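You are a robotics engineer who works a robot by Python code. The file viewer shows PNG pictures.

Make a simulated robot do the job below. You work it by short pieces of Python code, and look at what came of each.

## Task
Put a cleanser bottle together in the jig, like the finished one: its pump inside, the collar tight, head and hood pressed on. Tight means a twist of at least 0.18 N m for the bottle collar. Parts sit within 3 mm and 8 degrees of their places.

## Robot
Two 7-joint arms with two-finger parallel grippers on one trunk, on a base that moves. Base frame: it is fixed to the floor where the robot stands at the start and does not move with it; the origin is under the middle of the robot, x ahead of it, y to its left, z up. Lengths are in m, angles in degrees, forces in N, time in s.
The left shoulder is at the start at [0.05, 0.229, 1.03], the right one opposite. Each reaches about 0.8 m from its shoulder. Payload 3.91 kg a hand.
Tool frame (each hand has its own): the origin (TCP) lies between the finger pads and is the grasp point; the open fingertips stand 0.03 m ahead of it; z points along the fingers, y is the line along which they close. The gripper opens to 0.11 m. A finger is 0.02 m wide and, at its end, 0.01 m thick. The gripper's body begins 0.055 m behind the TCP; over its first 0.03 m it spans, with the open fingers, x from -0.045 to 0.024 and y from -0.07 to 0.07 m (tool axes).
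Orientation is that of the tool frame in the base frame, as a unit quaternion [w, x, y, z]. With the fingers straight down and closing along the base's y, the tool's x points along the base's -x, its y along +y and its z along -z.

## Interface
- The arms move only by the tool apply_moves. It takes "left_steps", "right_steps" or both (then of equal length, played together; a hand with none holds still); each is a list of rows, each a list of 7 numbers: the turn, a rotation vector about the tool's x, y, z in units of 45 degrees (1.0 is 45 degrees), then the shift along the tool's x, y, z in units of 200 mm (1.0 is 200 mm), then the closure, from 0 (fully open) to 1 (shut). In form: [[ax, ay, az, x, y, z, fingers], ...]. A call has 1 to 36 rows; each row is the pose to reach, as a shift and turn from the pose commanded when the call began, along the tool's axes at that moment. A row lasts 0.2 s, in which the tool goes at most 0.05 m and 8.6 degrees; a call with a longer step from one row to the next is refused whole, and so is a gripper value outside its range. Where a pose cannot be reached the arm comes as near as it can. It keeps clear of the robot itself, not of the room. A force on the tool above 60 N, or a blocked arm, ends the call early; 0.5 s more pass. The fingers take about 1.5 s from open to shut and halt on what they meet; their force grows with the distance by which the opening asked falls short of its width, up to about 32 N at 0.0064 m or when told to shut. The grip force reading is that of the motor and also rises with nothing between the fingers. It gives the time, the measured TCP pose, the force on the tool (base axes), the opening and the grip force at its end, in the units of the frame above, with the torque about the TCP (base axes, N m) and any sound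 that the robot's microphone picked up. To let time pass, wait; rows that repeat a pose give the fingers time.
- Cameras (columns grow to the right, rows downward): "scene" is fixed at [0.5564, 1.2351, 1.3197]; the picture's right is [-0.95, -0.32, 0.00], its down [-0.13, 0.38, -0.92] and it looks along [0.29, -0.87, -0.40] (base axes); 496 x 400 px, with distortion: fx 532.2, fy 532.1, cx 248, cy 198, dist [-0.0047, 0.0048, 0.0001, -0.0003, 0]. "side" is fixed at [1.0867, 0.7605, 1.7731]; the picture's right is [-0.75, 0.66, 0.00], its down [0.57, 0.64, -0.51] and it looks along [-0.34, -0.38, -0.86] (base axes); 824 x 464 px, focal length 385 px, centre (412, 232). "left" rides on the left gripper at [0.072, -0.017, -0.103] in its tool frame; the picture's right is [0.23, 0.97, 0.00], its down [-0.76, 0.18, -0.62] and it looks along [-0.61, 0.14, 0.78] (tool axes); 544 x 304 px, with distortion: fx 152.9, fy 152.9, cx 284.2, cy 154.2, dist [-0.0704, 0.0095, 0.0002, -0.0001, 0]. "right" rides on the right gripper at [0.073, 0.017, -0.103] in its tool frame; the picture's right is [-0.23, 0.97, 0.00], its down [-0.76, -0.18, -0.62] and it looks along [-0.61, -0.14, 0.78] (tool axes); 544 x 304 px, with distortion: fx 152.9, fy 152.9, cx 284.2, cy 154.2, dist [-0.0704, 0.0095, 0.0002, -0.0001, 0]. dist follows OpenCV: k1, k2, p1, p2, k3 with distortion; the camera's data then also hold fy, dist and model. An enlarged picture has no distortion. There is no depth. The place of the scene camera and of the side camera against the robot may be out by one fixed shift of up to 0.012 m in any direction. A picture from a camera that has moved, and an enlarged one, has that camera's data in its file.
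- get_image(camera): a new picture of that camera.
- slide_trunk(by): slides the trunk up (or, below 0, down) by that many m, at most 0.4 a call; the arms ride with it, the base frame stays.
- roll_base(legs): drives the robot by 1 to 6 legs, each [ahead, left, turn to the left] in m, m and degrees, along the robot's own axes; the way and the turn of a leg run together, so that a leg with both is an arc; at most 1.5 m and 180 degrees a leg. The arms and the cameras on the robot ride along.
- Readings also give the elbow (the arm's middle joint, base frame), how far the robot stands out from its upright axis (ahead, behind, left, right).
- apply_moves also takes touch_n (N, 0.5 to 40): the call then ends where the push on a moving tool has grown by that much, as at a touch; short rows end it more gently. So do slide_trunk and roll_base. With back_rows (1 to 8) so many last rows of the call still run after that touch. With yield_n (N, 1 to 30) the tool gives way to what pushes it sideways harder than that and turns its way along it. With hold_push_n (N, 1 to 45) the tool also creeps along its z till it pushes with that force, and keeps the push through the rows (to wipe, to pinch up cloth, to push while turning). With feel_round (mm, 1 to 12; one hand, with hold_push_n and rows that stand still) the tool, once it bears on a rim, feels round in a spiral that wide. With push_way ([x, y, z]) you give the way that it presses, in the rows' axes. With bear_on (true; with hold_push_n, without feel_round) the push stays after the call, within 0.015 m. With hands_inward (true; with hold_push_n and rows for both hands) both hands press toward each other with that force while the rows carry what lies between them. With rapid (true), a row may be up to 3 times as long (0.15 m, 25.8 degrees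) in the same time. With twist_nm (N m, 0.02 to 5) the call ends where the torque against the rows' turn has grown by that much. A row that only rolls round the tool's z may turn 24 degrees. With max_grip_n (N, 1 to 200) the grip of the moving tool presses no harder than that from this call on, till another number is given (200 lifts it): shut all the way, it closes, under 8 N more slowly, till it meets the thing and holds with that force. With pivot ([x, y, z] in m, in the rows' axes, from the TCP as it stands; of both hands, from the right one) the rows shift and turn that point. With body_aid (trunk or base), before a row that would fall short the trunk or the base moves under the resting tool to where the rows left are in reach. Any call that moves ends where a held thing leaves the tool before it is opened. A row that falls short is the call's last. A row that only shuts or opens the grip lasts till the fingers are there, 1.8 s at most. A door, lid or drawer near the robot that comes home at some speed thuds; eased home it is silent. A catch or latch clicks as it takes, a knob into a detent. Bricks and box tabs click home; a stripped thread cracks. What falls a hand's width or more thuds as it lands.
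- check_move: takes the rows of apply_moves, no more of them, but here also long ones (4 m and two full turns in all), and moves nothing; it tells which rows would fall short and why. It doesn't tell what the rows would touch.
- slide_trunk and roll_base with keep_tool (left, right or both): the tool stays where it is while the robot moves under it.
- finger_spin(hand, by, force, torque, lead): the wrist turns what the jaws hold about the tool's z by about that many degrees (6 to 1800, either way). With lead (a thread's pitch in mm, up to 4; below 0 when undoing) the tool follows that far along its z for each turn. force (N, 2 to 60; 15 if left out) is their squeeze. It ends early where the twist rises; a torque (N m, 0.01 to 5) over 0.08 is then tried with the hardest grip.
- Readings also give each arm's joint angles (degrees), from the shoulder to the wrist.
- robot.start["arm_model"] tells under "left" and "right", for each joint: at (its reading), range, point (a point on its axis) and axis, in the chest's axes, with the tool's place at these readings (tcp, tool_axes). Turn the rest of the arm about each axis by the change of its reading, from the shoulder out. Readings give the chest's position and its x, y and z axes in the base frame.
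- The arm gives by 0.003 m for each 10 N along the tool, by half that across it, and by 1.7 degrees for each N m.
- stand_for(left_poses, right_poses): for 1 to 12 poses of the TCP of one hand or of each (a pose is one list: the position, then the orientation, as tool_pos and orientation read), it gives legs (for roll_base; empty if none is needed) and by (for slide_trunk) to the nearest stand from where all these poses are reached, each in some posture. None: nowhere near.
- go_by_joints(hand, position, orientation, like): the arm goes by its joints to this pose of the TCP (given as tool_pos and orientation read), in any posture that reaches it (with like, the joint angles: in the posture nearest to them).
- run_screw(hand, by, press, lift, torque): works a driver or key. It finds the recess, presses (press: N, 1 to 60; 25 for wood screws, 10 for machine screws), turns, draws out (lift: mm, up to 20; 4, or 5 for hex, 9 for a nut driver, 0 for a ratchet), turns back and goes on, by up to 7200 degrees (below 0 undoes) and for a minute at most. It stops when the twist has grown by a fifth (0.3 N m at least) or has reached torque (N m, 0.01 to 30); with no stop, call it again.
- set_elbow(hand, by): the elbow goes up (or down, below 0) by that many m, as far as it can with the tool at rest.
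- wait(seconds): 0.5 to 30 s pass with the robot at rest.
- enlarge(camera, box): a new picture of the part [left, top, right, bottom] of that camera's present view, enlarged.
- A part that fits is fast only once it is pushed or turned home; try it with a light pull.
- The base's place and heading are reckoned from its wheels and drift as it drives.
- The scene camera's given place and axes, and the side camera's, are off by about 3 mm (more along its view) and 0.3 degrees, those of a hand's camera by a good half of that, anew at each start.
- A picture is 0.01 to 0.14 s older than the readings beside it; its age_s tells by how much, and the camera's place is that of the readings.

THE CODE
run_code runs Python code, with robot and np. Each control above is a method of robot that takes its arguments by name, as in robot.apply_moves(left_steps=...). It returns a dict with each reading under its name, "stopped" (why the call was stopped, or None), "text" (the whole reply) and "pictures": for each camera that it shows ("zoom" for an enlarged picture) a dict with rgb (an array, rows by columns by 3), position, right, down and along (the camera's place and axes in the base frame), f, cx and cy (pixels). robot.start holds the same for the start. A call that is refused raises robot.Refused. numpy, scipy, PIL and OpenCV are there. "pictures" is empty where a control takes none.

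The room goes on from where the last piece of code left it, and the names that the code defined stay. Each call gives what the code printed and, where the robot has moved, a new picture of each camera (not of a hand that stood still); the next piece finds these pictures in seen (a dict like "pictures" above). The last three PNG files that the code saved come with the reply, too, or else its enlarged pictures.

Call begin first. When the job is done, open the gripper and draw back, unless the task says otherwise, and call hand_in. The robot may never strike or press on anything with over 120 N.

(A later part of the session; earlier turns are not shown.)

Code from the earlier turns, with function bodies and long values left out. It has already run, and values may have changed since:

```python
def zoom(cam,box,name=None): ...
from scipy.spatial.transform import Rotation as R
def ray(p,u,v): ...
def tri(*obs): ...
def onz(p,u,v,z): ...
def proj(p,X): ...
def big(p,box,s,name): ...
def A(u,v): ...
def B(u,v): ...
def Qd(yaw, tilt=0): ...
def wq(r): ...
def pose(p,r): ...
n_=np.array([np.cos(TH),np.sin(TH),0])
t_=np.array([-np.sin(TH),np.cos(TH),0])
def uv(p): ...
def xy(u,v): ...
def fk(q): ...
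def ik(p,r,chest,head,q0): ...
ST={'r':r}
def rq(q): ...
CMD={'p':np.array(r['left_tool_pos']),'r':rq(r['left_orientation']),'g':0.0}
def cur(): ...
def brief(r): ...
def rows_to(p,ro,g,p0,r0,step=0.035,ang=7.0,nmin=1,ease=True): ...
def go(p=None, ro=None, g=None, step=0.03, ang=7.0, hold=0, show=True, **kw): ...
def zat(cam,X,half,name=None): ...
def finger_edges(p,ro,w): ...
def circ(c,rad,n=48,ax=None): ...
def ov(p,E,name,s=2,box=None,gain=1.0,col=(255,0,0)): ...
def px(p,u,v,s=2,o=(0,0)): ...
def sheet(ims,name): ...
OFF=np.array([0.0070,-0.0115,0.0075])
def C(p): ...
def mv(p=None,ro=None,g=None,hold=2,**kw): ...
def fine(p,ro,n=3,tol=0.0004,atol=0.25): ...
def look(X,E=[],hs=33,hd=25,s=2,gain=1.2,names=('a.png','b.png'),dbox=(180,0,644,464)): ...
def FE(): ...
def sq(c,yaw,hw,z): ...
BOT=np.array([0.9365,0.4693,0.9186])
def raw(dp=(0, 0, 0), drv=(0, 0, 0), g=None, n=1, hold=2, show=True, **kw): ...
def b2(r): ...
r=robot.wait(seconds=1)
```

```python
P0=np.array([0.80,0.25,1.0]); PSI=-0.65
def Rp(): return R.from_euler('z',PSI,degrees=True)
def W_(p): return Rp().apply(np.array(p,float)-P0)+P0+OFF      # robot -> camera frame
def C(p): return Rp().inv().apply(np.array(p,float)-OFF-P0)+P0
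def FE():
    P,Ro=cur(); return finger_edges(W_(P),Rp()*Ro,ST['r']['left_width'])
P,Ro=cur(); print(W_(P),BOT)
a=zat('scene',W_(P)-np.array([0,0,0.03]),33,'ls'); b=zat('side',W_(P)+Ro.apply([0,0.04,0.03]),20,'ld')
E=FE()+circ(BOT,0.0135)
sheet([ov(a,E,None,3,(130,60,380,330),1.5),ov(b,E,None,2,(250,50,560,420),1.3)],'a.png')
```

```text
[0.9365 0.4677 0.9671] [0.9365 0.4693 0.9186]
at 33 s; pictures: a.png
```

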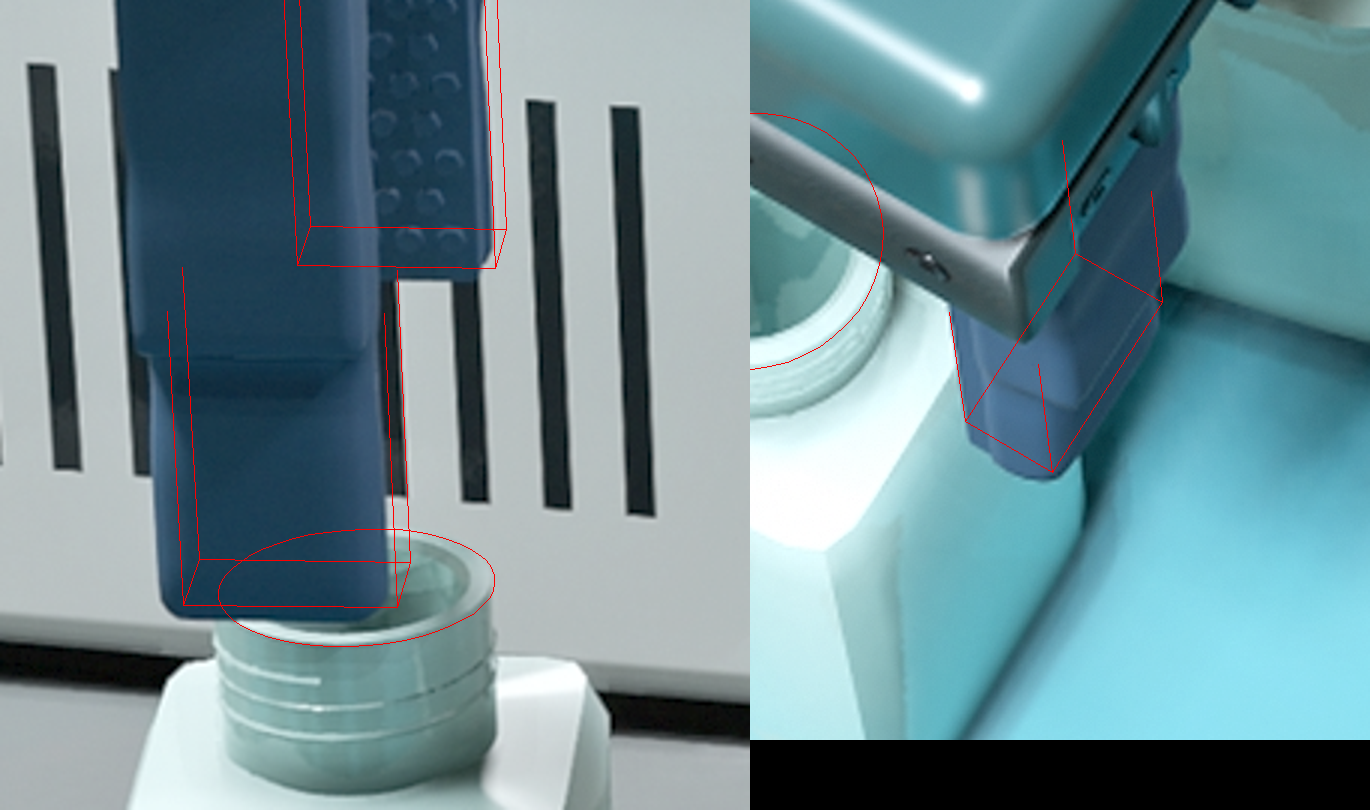

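```python
r=raw((-0.0005,0.0007,-0.062),n=6,touch_n=4)
a,b=look((BOT[0]-0.02,BOT[1],0.93),FE(),hs=70,hd=35,s=1,dbox=None)
```

```text
t 36.2 p [0.9256 0.4809 0.8957] z [ 0.0059  0.001  -1.    ] yaw 18.42 F [0.0, -0.1, -0.2] T [-0.02, -0.02, -0.02] w 0.0696 gf 0.1 stop None
    ['left_mean force: [0.19, -0.18, -0.09]', "left joints allow a turn about the tool's z of: [230.0, -110.0]"]
at 36 s; pictures: scene, left, side, a.png, b.png
```

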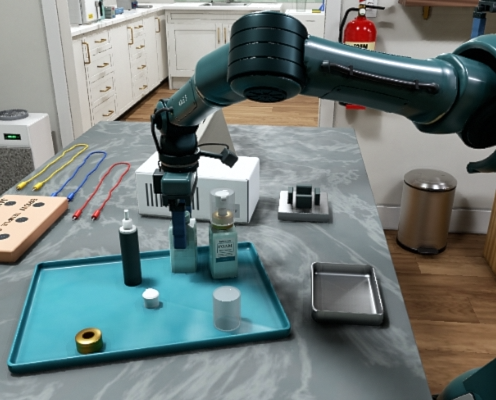

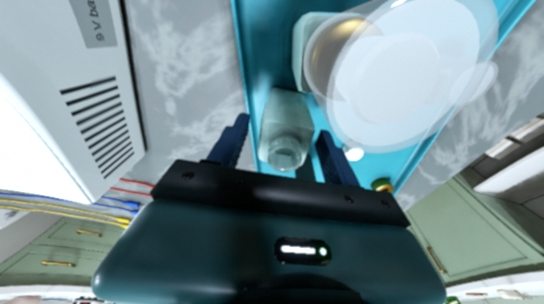

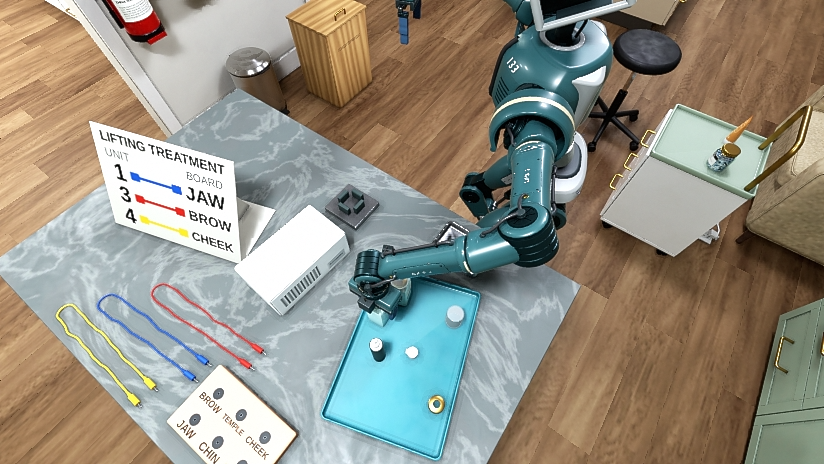

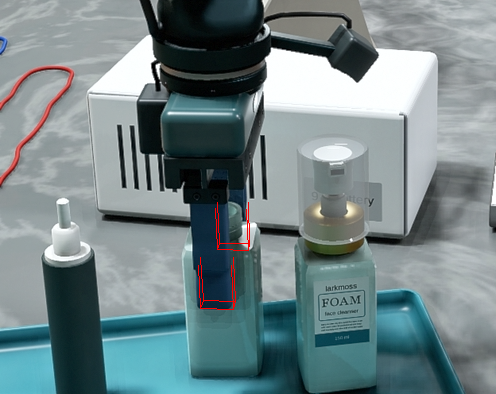

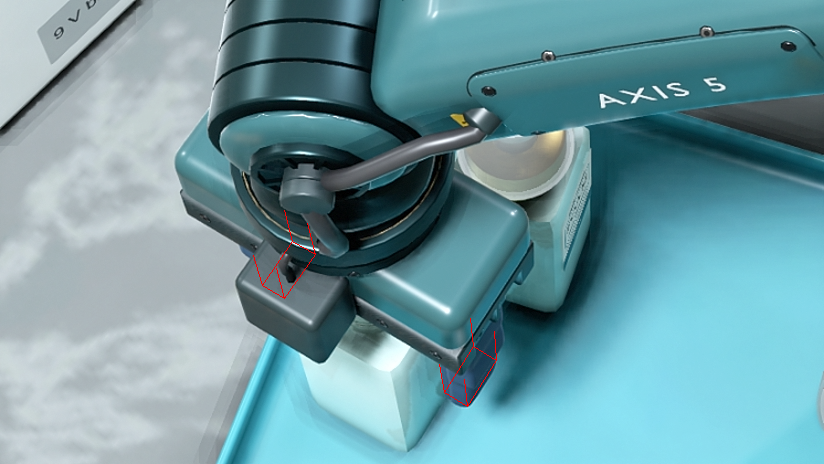

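```python
r=raw(g=1-0.054/0.11,hold=1)
r=raw(g=1.0,hold=4,max_grip_n=15)
GB=cur()
if 0.04<r['left_width']<0.05:
    r=raw((0,0,0.02),n=3); r=raw((0,0,0.165),n=8)
```

```text
t 37.0 p [0.9257 0.4809 0.8956] z [ 0.0059  0.001  -1.    ] yaw 18.42 F [-0.9, -0.3, -0.3] T [-0.03, 0.01, 0.01] w 0.0537 gf 0.1 stop None
    ['left_mean force: [0.04, -0.14, 0.25]', "left joints allow a turn about the tool's z of: [230.0, -110.0]"]
t 38.6 p [0.9256 0.481  0.8957] z [ 0.0039  0.0006 -1.    ] yaw 18.42 F [-1.0, -0.3, 0.6] T [-0.01, 0.02, 0.0] w 0.0458 gf 15.4 stop None
    ['left_mean force: [-0.08, -0.27, 0.03]', "left joints allow a turn about the tool's z of: [230.0, -110.0]"]
t 39.7 p [0.9252 0.4795 0.9156] z [ 0.0039  0.0006 -1.    ] yaw 18.42 F [0.3, 0.6, 0.5] T [-0.02, 0.0, 0.0] w 0.0458 gf 15.3 stop None
    ['left_mean force: [-0.3, -0.32, -0.28]', "left joints allow a turn about the tool's z of: [230.0, -140.0]"]
t 41.8 p [0.9269 0.4807 1.0817] z [ 0.0039  0.0006 -1.    ] yaw 18.42 F [0.4, 0.3, -0.7] T [0.0, 0.05, -0.03] w 0.0458 gf 14.6 stop None
    ['left_mean force: [-0.46, -0.12, 0.23]', "left joints allow a turn about the tool's z of: [230.0, -140.0]"]
at 42 s; pictures: scene, left, side
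```

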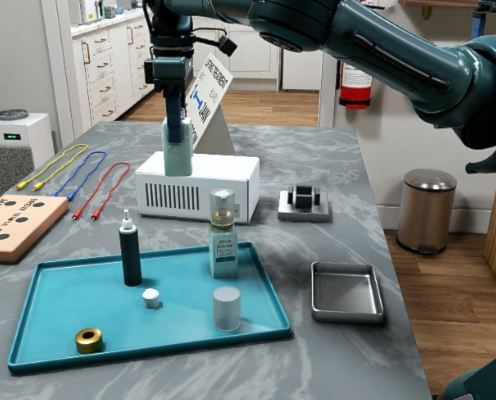

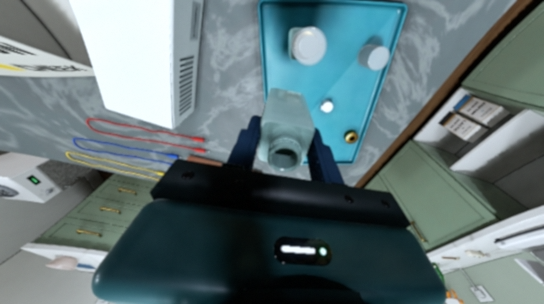

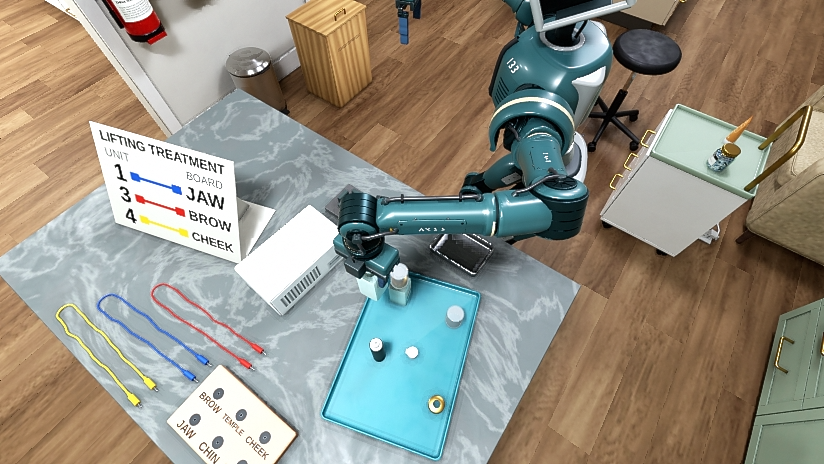

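```python
JIG=np.array([0.7879,0.1533,0.8303]); YJ=-76.9-PSI
r=mv(C((JIG[0],JIG[1],1.08)),Qd(YJ),step=0.025,ang=6)
r=mv(C((JIG[0],JIG[1],0.958)),Qd(YJ),step=0.02)
def near(p,ro=None,tol=0.0006,n=6,gain=0.6,xyonly=True):
    for i in range(n):
        P,Ro=cur(); e=np.array(p)-P; ee=np.linalg.norm(e[:2] if xyonly else e)
        v=np.zeros(3) if ro is None else np.degrees((ro*Ro.inv()).as_rotvec())
        if ee<tol and abs(e[2])<0.0015 and np.linalg.norm(v)<0.5: break
        raw(e*gain,v*gain if np.linalg.norm(v)>=0.5 else (0,0,0),show=False,hold=2)
    print('near',i,(np.array(p)-cur()[0])*1000); brief(ST['r'])
near(C((JIG[0],JIG[1],0.958)),Qd(YJ))
P,Ro=cur(); Pw=W_(P); zb=Pw[2]-0.0922
E=FE()+sq(JIG,13.1,0.023,zb)+sq(JIG,13.1,0.023,Pw[2]-0.006)
a,b=look((JIG[0],JIG[1],0.895),E,hs=38,hd=25,gain=1.3)
```

```text
t 45.6 p [0.7784 0.1652 1.0707] z [ 0.0031 -0.0025 -1.    ] yaw -76.35 F [-0.3, 0.7, 0.1] T [-0.03, -0.02, 0.01] w 0.0456 gf 14.5 stop None
    ['left_mean force: [-0.13, -0.57, -0.44]', "left joints allow a turn about the tool's z of: [180.0, -170.0]"]
    q [-37.9, 137.4, 34.8, 92.3, 125.8, -77.1, 7.3] ch [0.258, 0.3934, 1.1401]
t 47.4 p [0.781  0.1647 0.9498] z [-0.0022  0.0069 -1.    ] yaw -76.44 F [1.0, 0.4, -1.2] T [0.0, 0.0, -0.01] w 0.0456 gf 14.5 stop None
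    ['left_mean force: [0.19, 0.35, -0.95]', "left joints allow a turn about the tool's z of: [180.0, -170.0]"]
    q [-50.5, 137.0, 31.2, 95.7, 118.6, -61.7, 10.5] ch [0.2579, 0.3931, 1.1401]
near 4 [ 0.5678 -0.1112  0.8   ]
t 50.2 p [0.7813 0.1647 0.9497] z [-0.0022  0.0069 -1.    ] yaw -76.44 F [0.7, 0.0, -0.4] T [-0.02, 0.02, -0.03] w 0.0456 gf 14.3 stop None
    ['left_mean force: [-0.53, -0.12, -0.24]', "left joints allow a turn about the tool's z of: [180.0, -170.0]"]
at 50 s; pictures: scene, left, side, a.png, b.png
```

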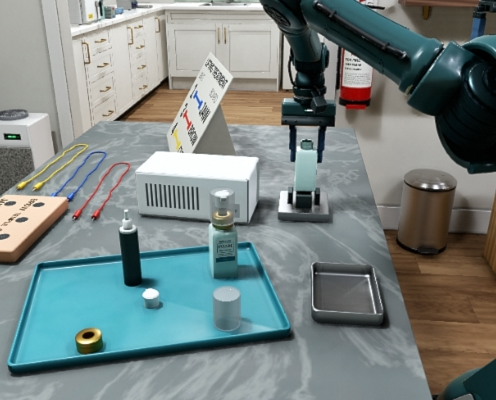

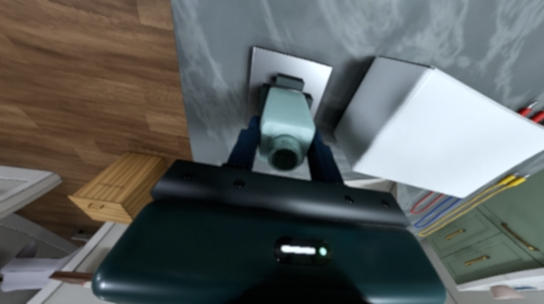

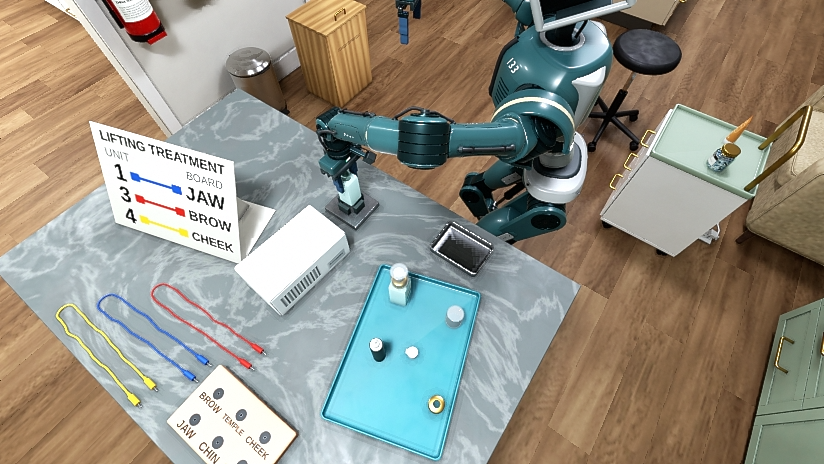

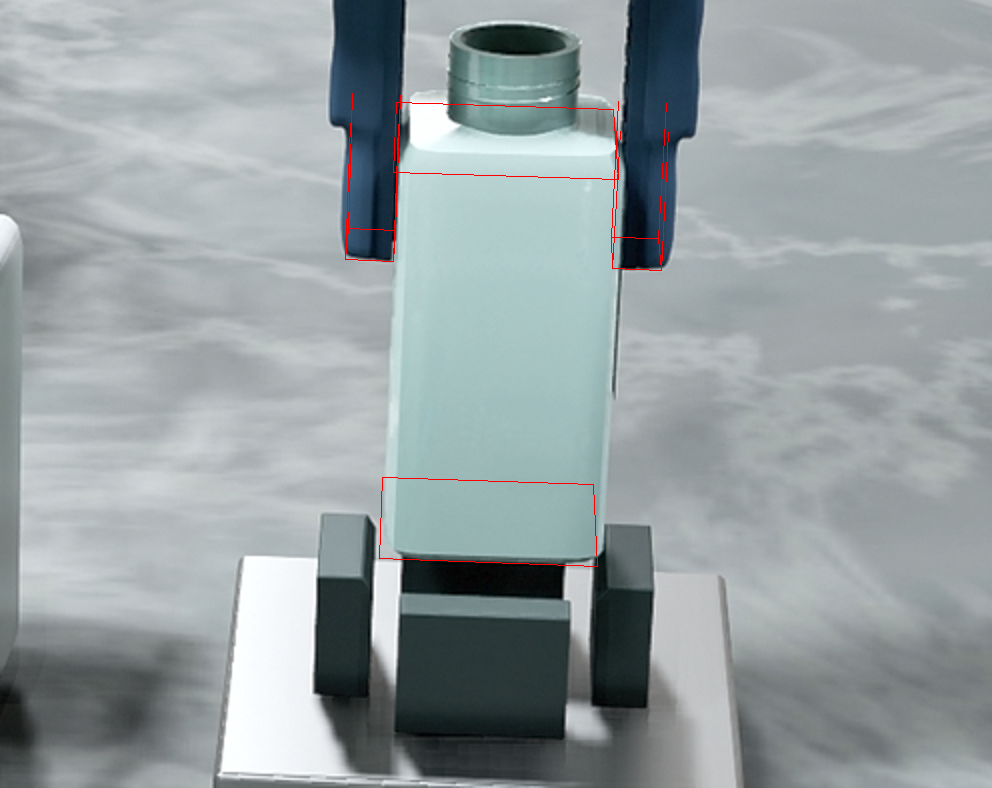

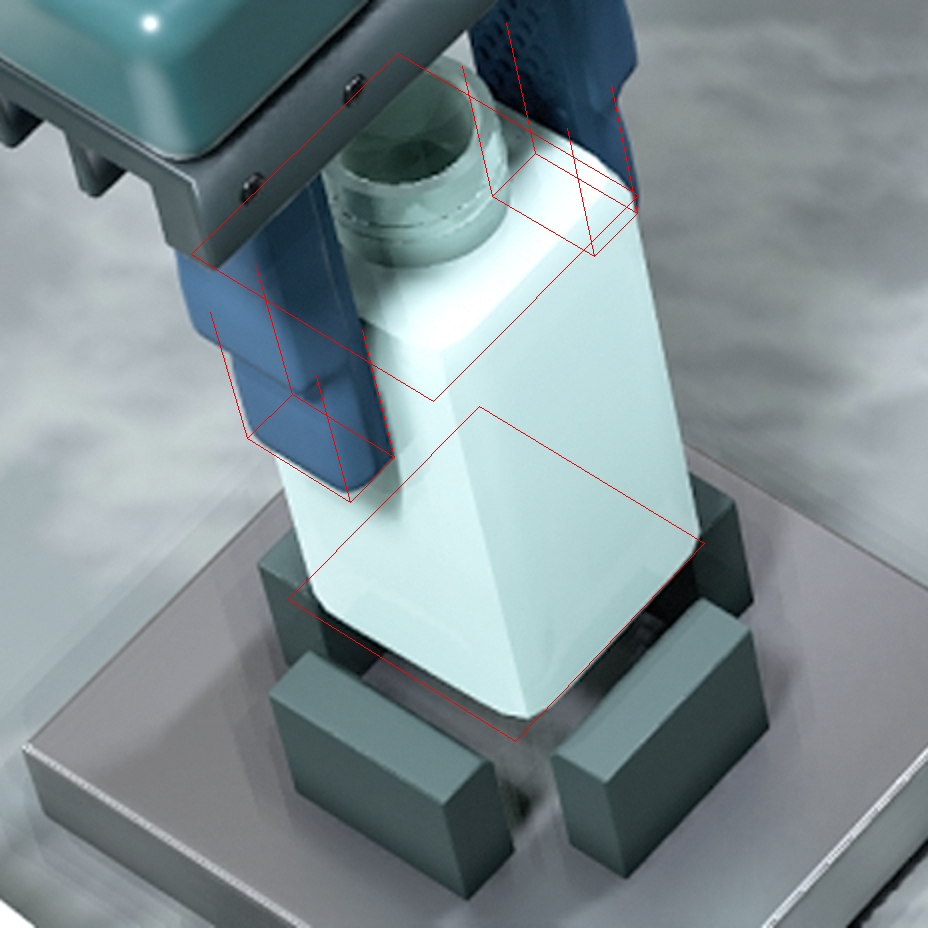

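```python
tg=cur()[0]+0.0013*n_-0.0004*t_
near(tg,tol=0.0005)
r=raw((0,0,-0.018),n=6,touch_n=5)
```

```text
near 5 [-0.1432 -0.7949  0.6   ]
t 54.8 p [0.7828 0.1654 0.9491] z [-0.0022  0.0069 -1.    ] yaw -76.44 F [0.9, -0.2, -1.6] T [-0.01, 0.01, -0.01] w 0.0456 gf 15.0 stop None
    ['left_mean force: [0.1, 0.23, -0.23]', "left joints allow a turn about the tool's z of: [180.0, -170.0]"]
t 56.6 p [0.7827 0.163  0.931 ] z [-0.0022  0.0069 -1.    ] yaw -76.44 F [0.0, 0.4, -0.2] T [0.0, 0.05, -0.02] w 0.0456 gf 14.5 stop None
    ['left_mean force: [0.2, 0.01, -0.35]', "left joints allow a turn about the tool's z of: [180.0, -170.0]"]
at 57 s; pictures: scene, left, side
```

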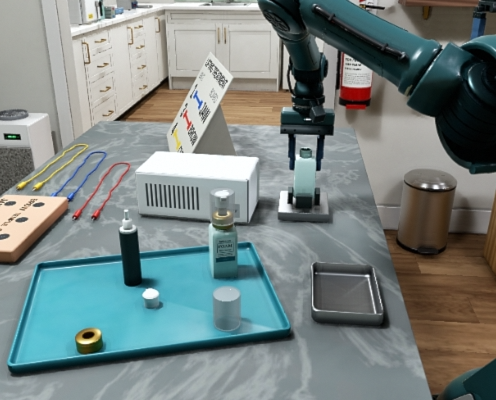

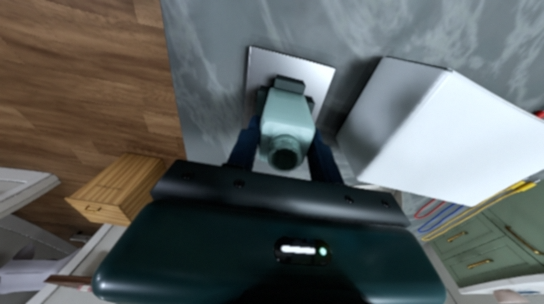

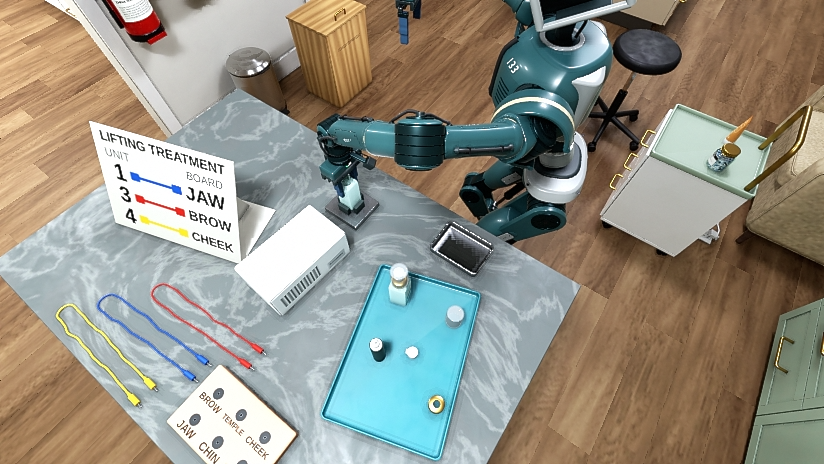

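```python
r=raw((0,0,-0.021),n=10,touch_n=4)
a,b=look((JIG[0],JIG[1],0.88),sq(JIG,13.1,0.023,0.8303),hs=38,hd=25,gain=1.3,s=1)
```

```text
t 59.0 p [0.7819 0.1638 0.9159] z [-0.0022  0.0069 -1.    ] yaw -76.44 F [0.1, 0.0, 0.5] T [0.0, 0.04, -0.02] w 0.0456 gf 14.7 stop stopped in row 9 (left hand): the force on the tool changed by as much as was asked; the commanded pose now lies on the row's line, as far along as the tool got
    ["left joints allow a turn about the tool's z of: [180.0, -160.0]", "stopped in row 9 (left hand): the force on the tool changed by as much as was asked; the commanded pose now lies on the row's line, as far along as the tool got"]
at 59 s; pictures: scene, left, side, a.png, b.png
```

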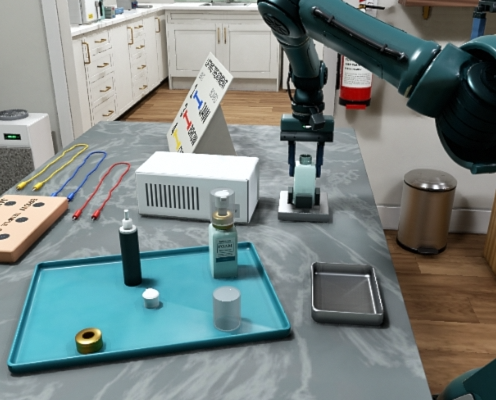

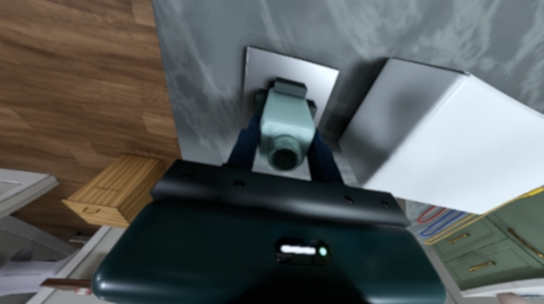

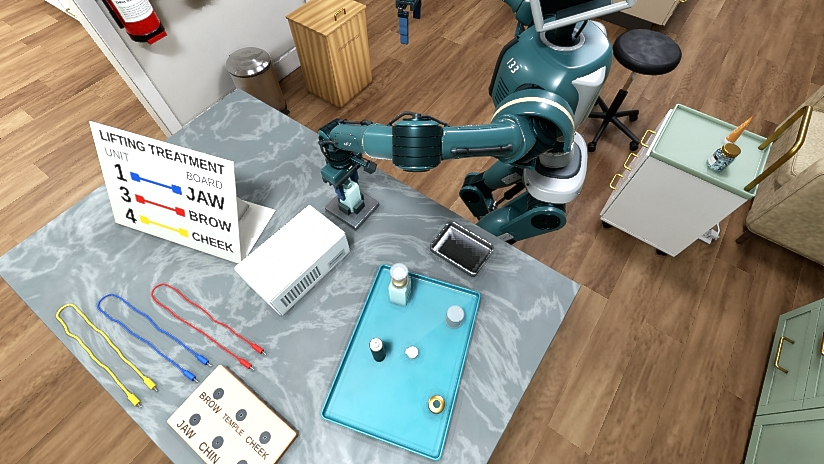

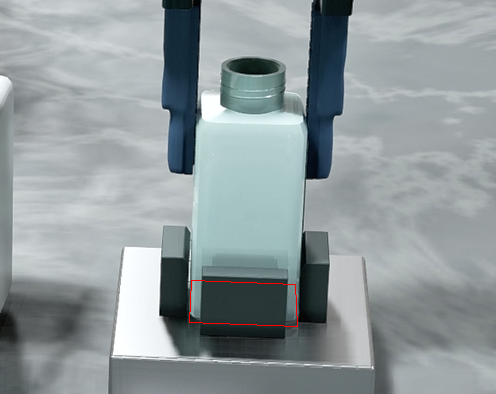

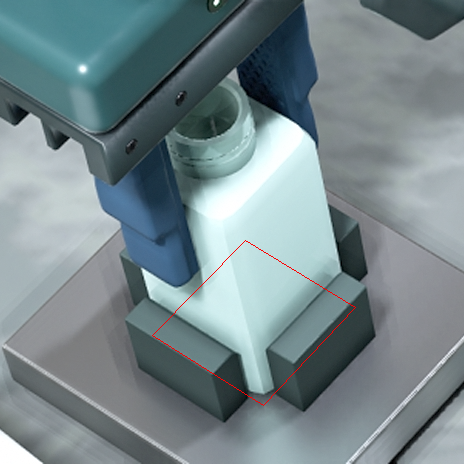

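```python
r=raw(g=1-0.062/0.11,hold=2)
r=raw((0,0,0.12),n=6)
a=zat('scene',(JIG[0],JIG[1],0.935),33,'ns'); b=zat('side',(JIG[0],JIG[1],0.935),20,'nd')
NECK=np.array([JIG[0],JIG[1],0.938])
E=circ(NECK,0.0137)+circ(NECK,0.0103)
sheet([ov(a,E,None,4,(170,140,330,270),1.2),ov(b,E,None,3,(310,140,520,340),0.8)],'a.png')
```

```text
t 60.0 p [0.7819 0.1638 0.9159] z [-0.0022  0.0069 -1.    ] yaw -76.44 F [-0.1, -0.2, -0.5] T [0.0, 0.01, 0.01] w 0.0617 gf 0.0 stop None
    ['left_mean force: [-0.06, -0.26, 0.4]', "left joints allow a turn about the tool's z of: [180.0, -160.0]"]
t 61.6 p [0.7822 0.1643 1.0348] z [-0.0038  0.0081 -1.    ] yaw -76.44 F [0.3, 0.0, 0.0] T [0.02, -0.01, 0.04] w 0.0617 gf 0.0 stop None
    ['left_mean force: [0.44, 0.45, 0.36]', "left joints allow a turn about the tool's z of: [180.0, -170.0]"]
at 62 s; pictures: scene, left, side, a.png
```

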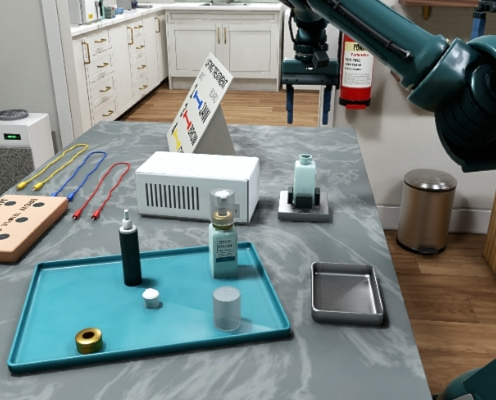

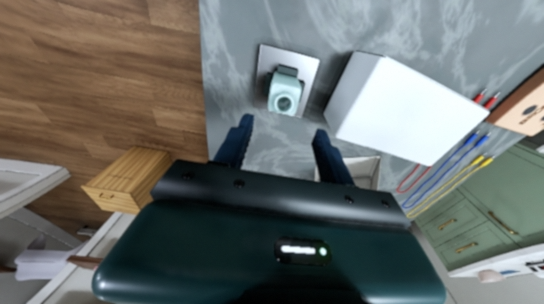

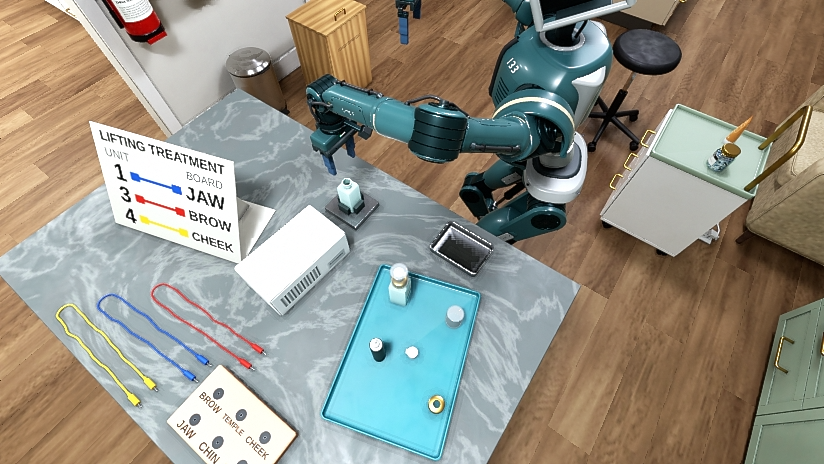

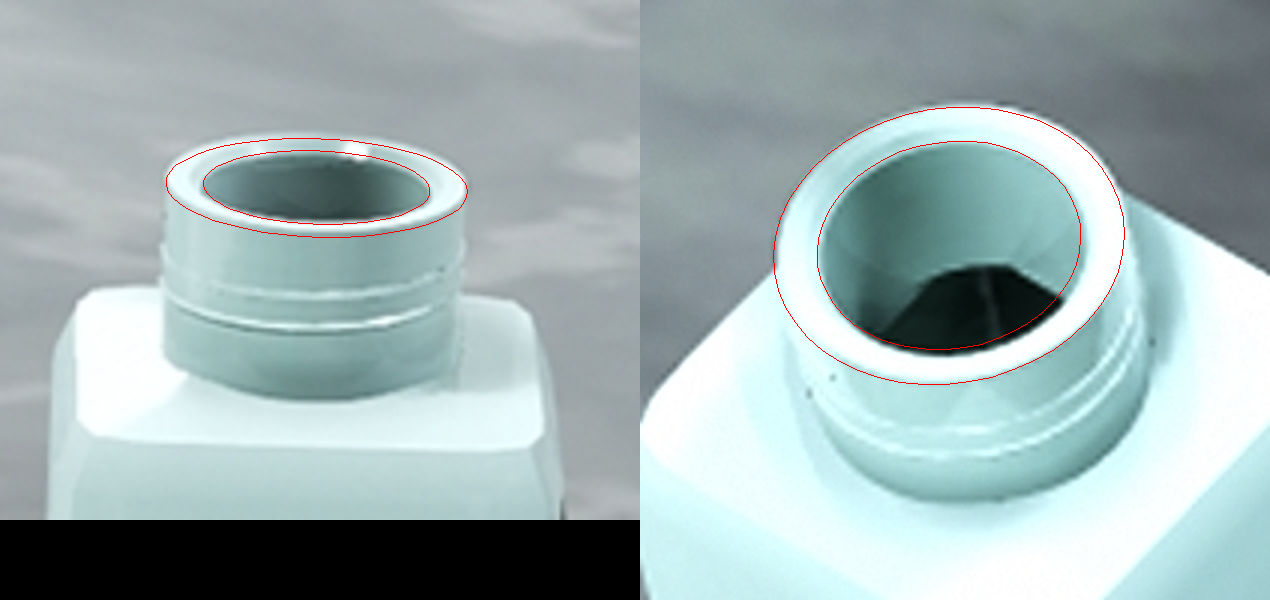

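```python
NECK=np.array([0.7879,0.1533,0.9383])
PU=np.array([1.0009,0.5443,0.0])
def rings(c,L): 
    E=[]
    for rad,z in L: E+=circ((c[0],c[1],z),rad)
    return E
a=zat('scene',(PU[0],PU[1],0.925),33,'ps'); b=zat('side',(PU[0],PU[1],0.925),20,'pd')
E=rings(PU,[(0.0035,0.949),(0.0078,0.932),(0.0078,0.9155),(0.0135,0.9155),(0.0155,0.913)])
sheet([ov(a,E,None,4,(170,80,330,290),0.8),ov(b,E,None,3,(300,120,520,360),0.5)],'a.png')
r=mv(C((0.90,0.40,1.05)),Qd(-76),1-0.04/0.11)
r=mv(C((PU[0]-0.001,PU[1]-0.001,1.04)),Qd(-72))
```

```text
t 64.4 p [0.8913 0.4133 1.0421] z [ 0.0007 -0.0056 -1.    ] yaw -76.19 F [-0.1, 0.3, 0.0] T [-0.01, 0.0, 0.0] w 0.0399 gf 0.1 stop None
    ['left_mean force: [0.09, 0.35, 0.04]', "left joints allow a turn about the tool's z of: [150.0, -180.0]"]
    q [-8.9, 81.1, 33.8, 98.2, 84.2, -115.3, -16.0] ch [0.2562, 0.3922, 1.1427]
t 66.1 p [0.9905 0.5597 1.034 ] z [-0.0032  0.0023 -1.    ] yaw -71.86 F [0.2, 0.4, 0.4] T [0.03, -0.02, -0.01] w 0.0399 gf 0.3 stop None
    ['left_mean force: [0.56, 0.67, 0.33]', "left joints allow a turn about the tool's z of: [120.0, -220.0]"]
    q [-30.3, 81.0, 60.1, 68.5, 70.5, -114.0, -47.7] ch [0.2573, 0.3923, 1.1413]
at 66 s; pictures: scene, left, side, a.png
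```

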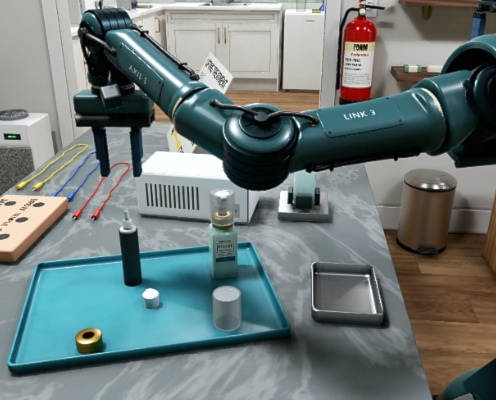

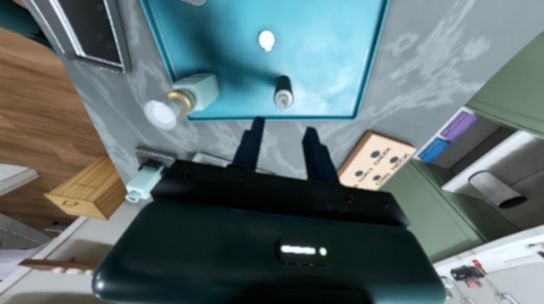

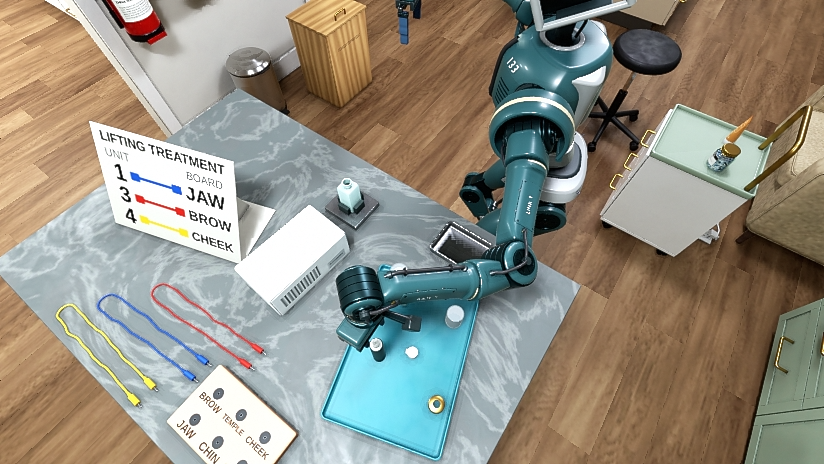

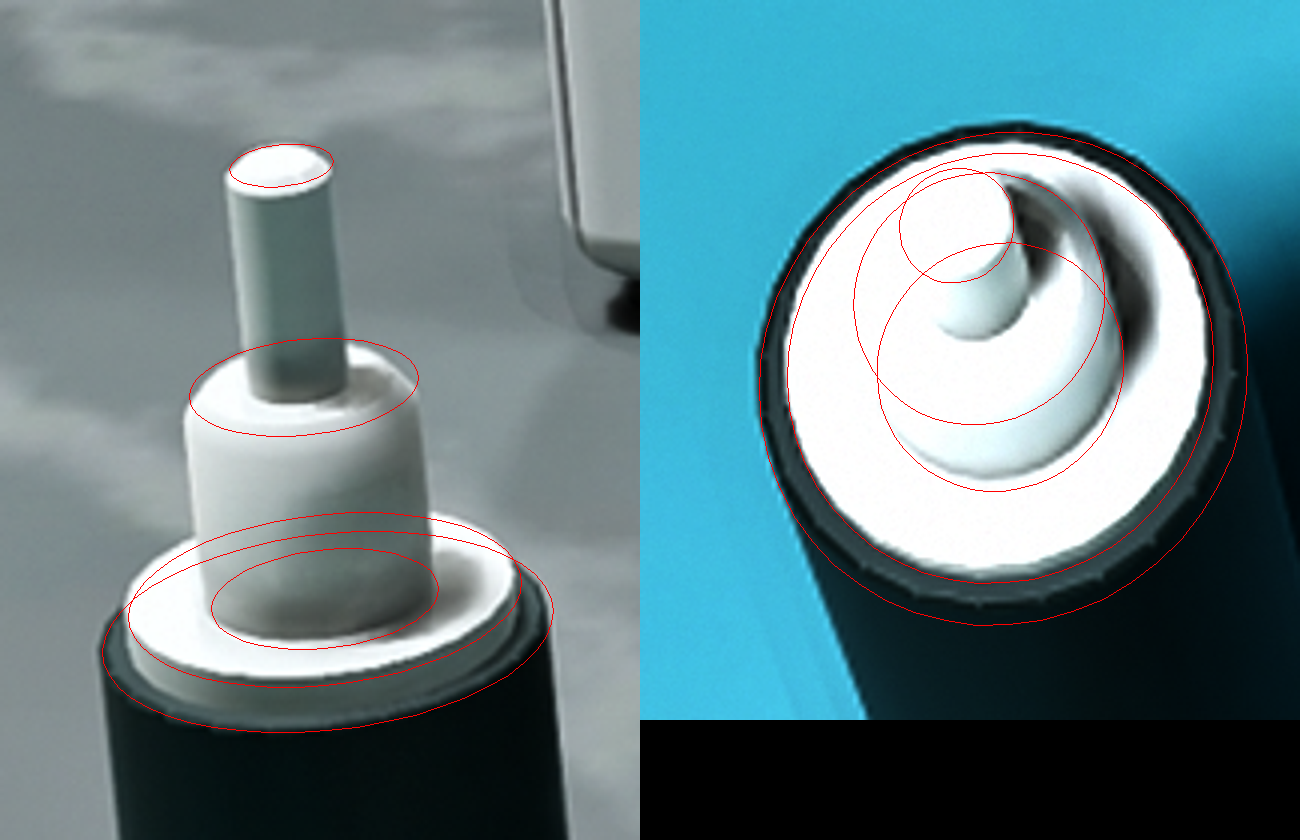

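```python
print(ST['r']['left_elbow'])
r=robot.set_elbow(hand='left',by=0.12); ST['r']=r; brief(r); print(r['left_elbow'],r['left_joint angles'])
PU=np.array([1.001,0.544,0.0])
LO=np.array([0.0012,0.0008,-0.001])  # local extra offset on the tray
def CT(p): return C(np.array(p)-LO)
def FET():
    P,Ro=cur(); return finger_edges(W_(P)+LO,Rp()*Ro,ST['r']['left_width'])
r=mv(CT((PU[0],PU[1],0.968)),Qd(-57),step=0.015)
near(CT((PU[0],PU[1],0.968)),Qd(-57))
print(ST['r']['left_elbow'],ST['r']['left_joint angles'])
a,b=look((PU[0],PU[1],0.94),FET()+rings(PU,[(0.0035,0.9485),(0.0135,0.916)]),hs=33,hd=22,gain=1.2)
```

```text
[0.73, 0.653, 1.1104]
t 67.2 p [0.9903 0.5595 1.0338] z [-0.0021  0.004  -1.    ] yaw -71.77 F [0.2, 0.5, 0.3] T [0.0, -0.03, 0.02] w 0.0399 gf 0.1 stop None
    ['left hand out of reach, approached as far as the arm can: row 1']
[0.7259, 0.6637, 1.1259] [-51.3, 81.9, 75.2, 68.9, 75.9, -110.1, -46.4]
t 68.7 p [0.9886 0.5536 0.962 ] z [ 0.0018 -0.001  -1.    ] yaw -57.07 F [0.2, -0.4, -0.2] T [0.0, -0.02, 0.01] w 0.0399 gf 0.0 stop None
    ['left_mean force: [-0.25, -0.16, -0.4]', "left joints allow a turn about the tool's z of: [140.0, -200.0]"]
    q [-52.2, 78.0, 64.6, 72.0, 79.3, -98.7, -29.7] ch [0.257, 0.3939, 1.1455]
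near 2 [-0.169  -0.3324 -0.1   ]
t 70.4 p [0.9895 0.5572 0.9616] z [-0.001  -0.0018 -1.    ] yaw -57.13 F [-0.2, 0.6, -0.4] T [0.02, 0.0, 0.0] w 0.0399 gf 0.1 stop None
    ['left_mean force: [-0.15, 0.0, -0.03]', "left joints allow a turn about the tool's z of: [140.0, -200.0]"]
[0.7133, 0.6725, 1.1092] [-52.1, 78.3, 64.3, 70.8, 79.4, -98.4, -30.6]
at 70 s; pictures: scene, left, side, a.png, b.png
```

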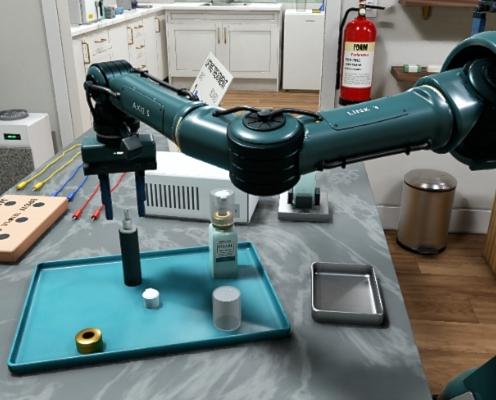

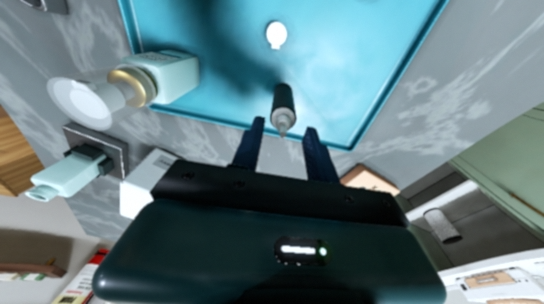

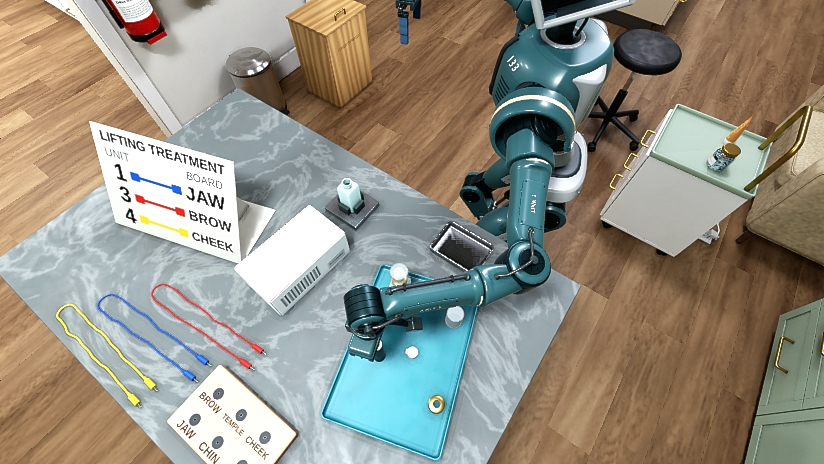

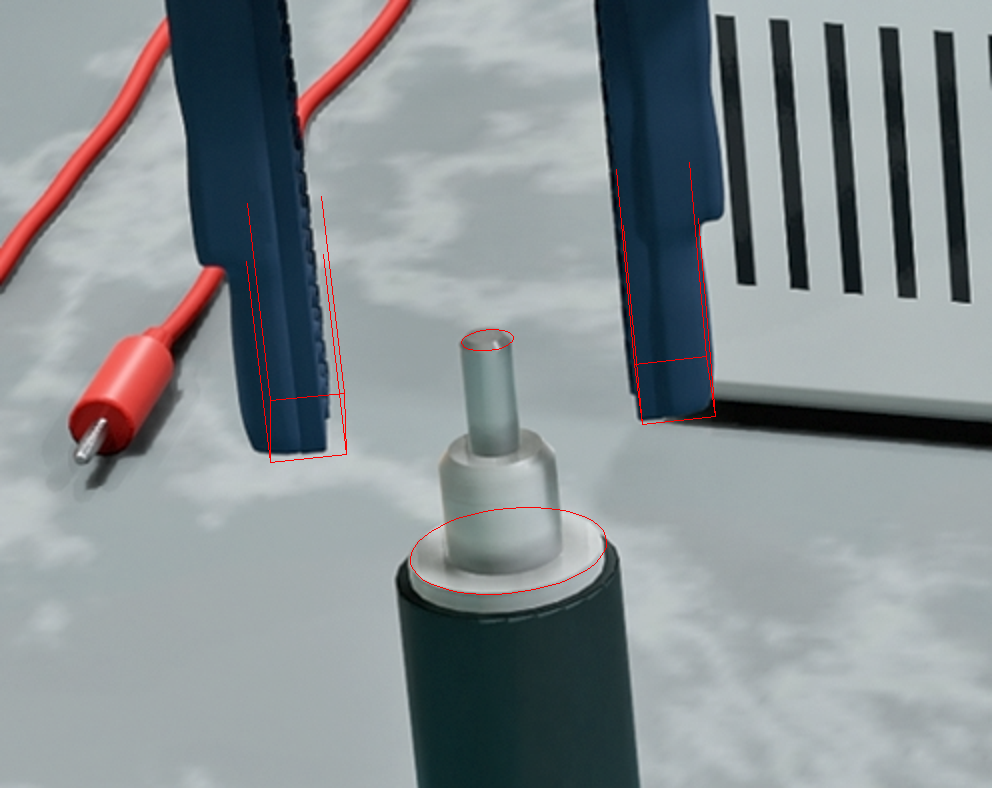

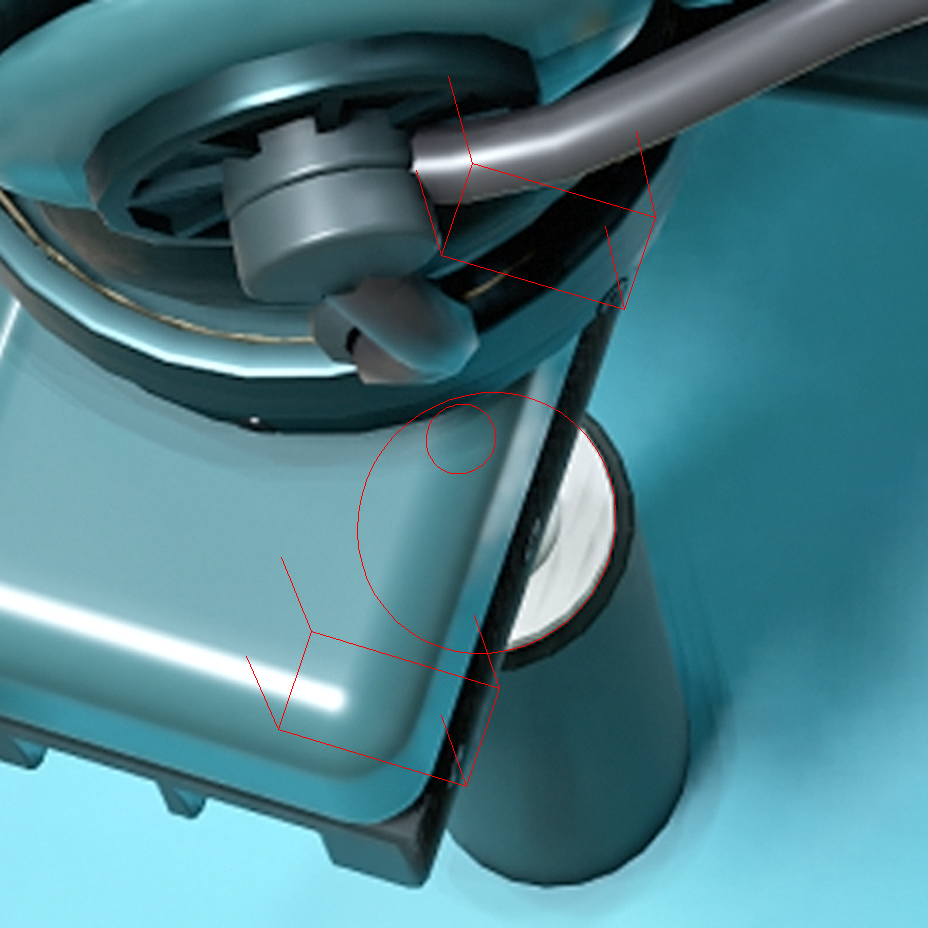

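```python
def hlook(E_robot,X=None,half=30,s=2,name='c.png',gain=1.4):
    P,Ro=cur(); X=P+Ro.apply([0,0,0.03]) if X is None else X
    p=zat('left',X,half,'lh'); ov(p,E_robot,name,s,None,gain); return p
def toR(E): return [(CT(a),CT(b)) for a,b in E]
P,Ro=cur()
p=hlook(finger_edges(P,Ro,ST['r']['left_width'])+toR(rings(PU,[(0.0035,0.9485),(0.0135,0.916),(0.008,0.916)])),half=32)
print({k:v for k,v in p.items() if k!='rgb'}); print(Ro.inv().apply(p['position']-P))
```

```text
{'position': array([0.9377, 0.6089, 1.0638]), 'right': array([0.695 , 0.7191, 0.0005]), 'down': array([ 0.5626, -0.5441,  0.6225]), 'along': array([ 0.4479, -0.4324, -0.7827]), 'f': 714.5, 'cx': 277.7, 'cy': 273.8, 'age_s': 0.033}
[ 0.0714 -0.0156 -0.1022]
at 70 s; pictures: c.png
```

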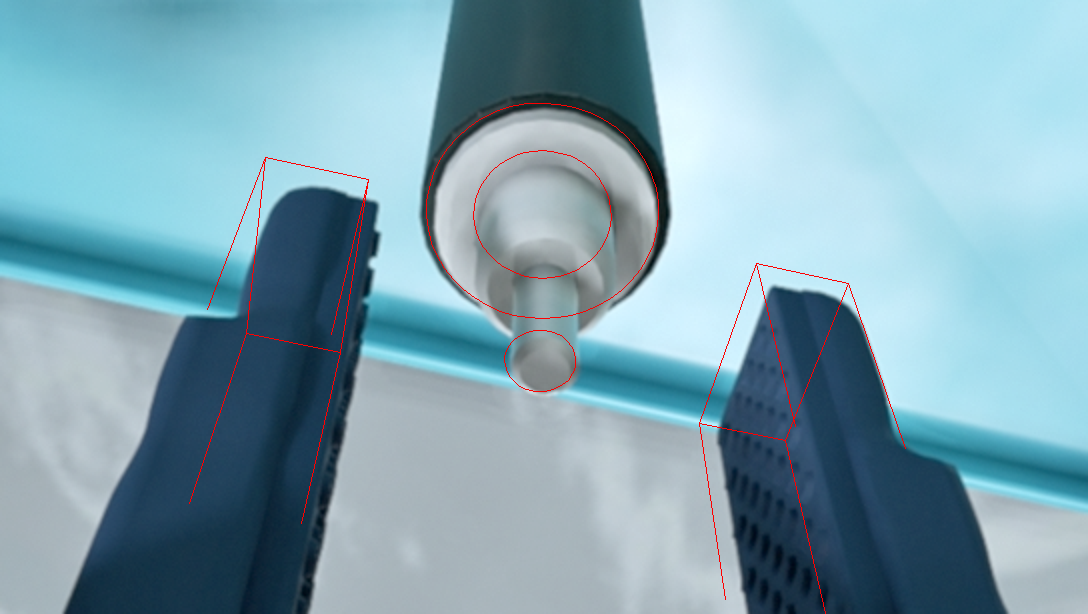

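```python
P,Ro=cur()
tg=P+Ro.apply([0.0005,-0.0013,0])+np.array([0,0,-0.0205])
r=raw(tg-P,n=5,g=1-0.028/0.11,touch_n=3)
near(tg)
a=zat('scene',(PU[0],PU[1],0.935),33,'ls'); ov(a,[],'a.png',2,(100,80,400,340),1.2)
p=hlook([],half=28)
```

```text
t 72.0 p [0.9884 0.558  0.9398] z [-0.001  -0.0018 -1.    ] yaw -57.13 F [-1.1, -0.7, -0.9] T [0.0, 0.02, -0.01] w 0.0286 gf 0.1 stop None
    ['left_mean force: [0.09, 0.37, -0.31]', "left joints allow a turn about the tool's z of: [140.0, -200.0]"]
near 5 [0.3368 0.1144 0.6018]
t 75.5 p [0.9878 0.5568 0.9405] z [-0.001  -0.0018 -1.    ] yaw -57.13 F [0.5, 0.2, -0.3] T [-0.01, 0.01, 0.0] w 0.0286 gf 0.1 stop None
    ['left_mean force: [-0.16, 0.21, 0.6]', "left joints allow a turn about the tool's z of: [140.0, -200.0]"]
at 76 s; pictures: scene, left, side, a.png, c.png
```

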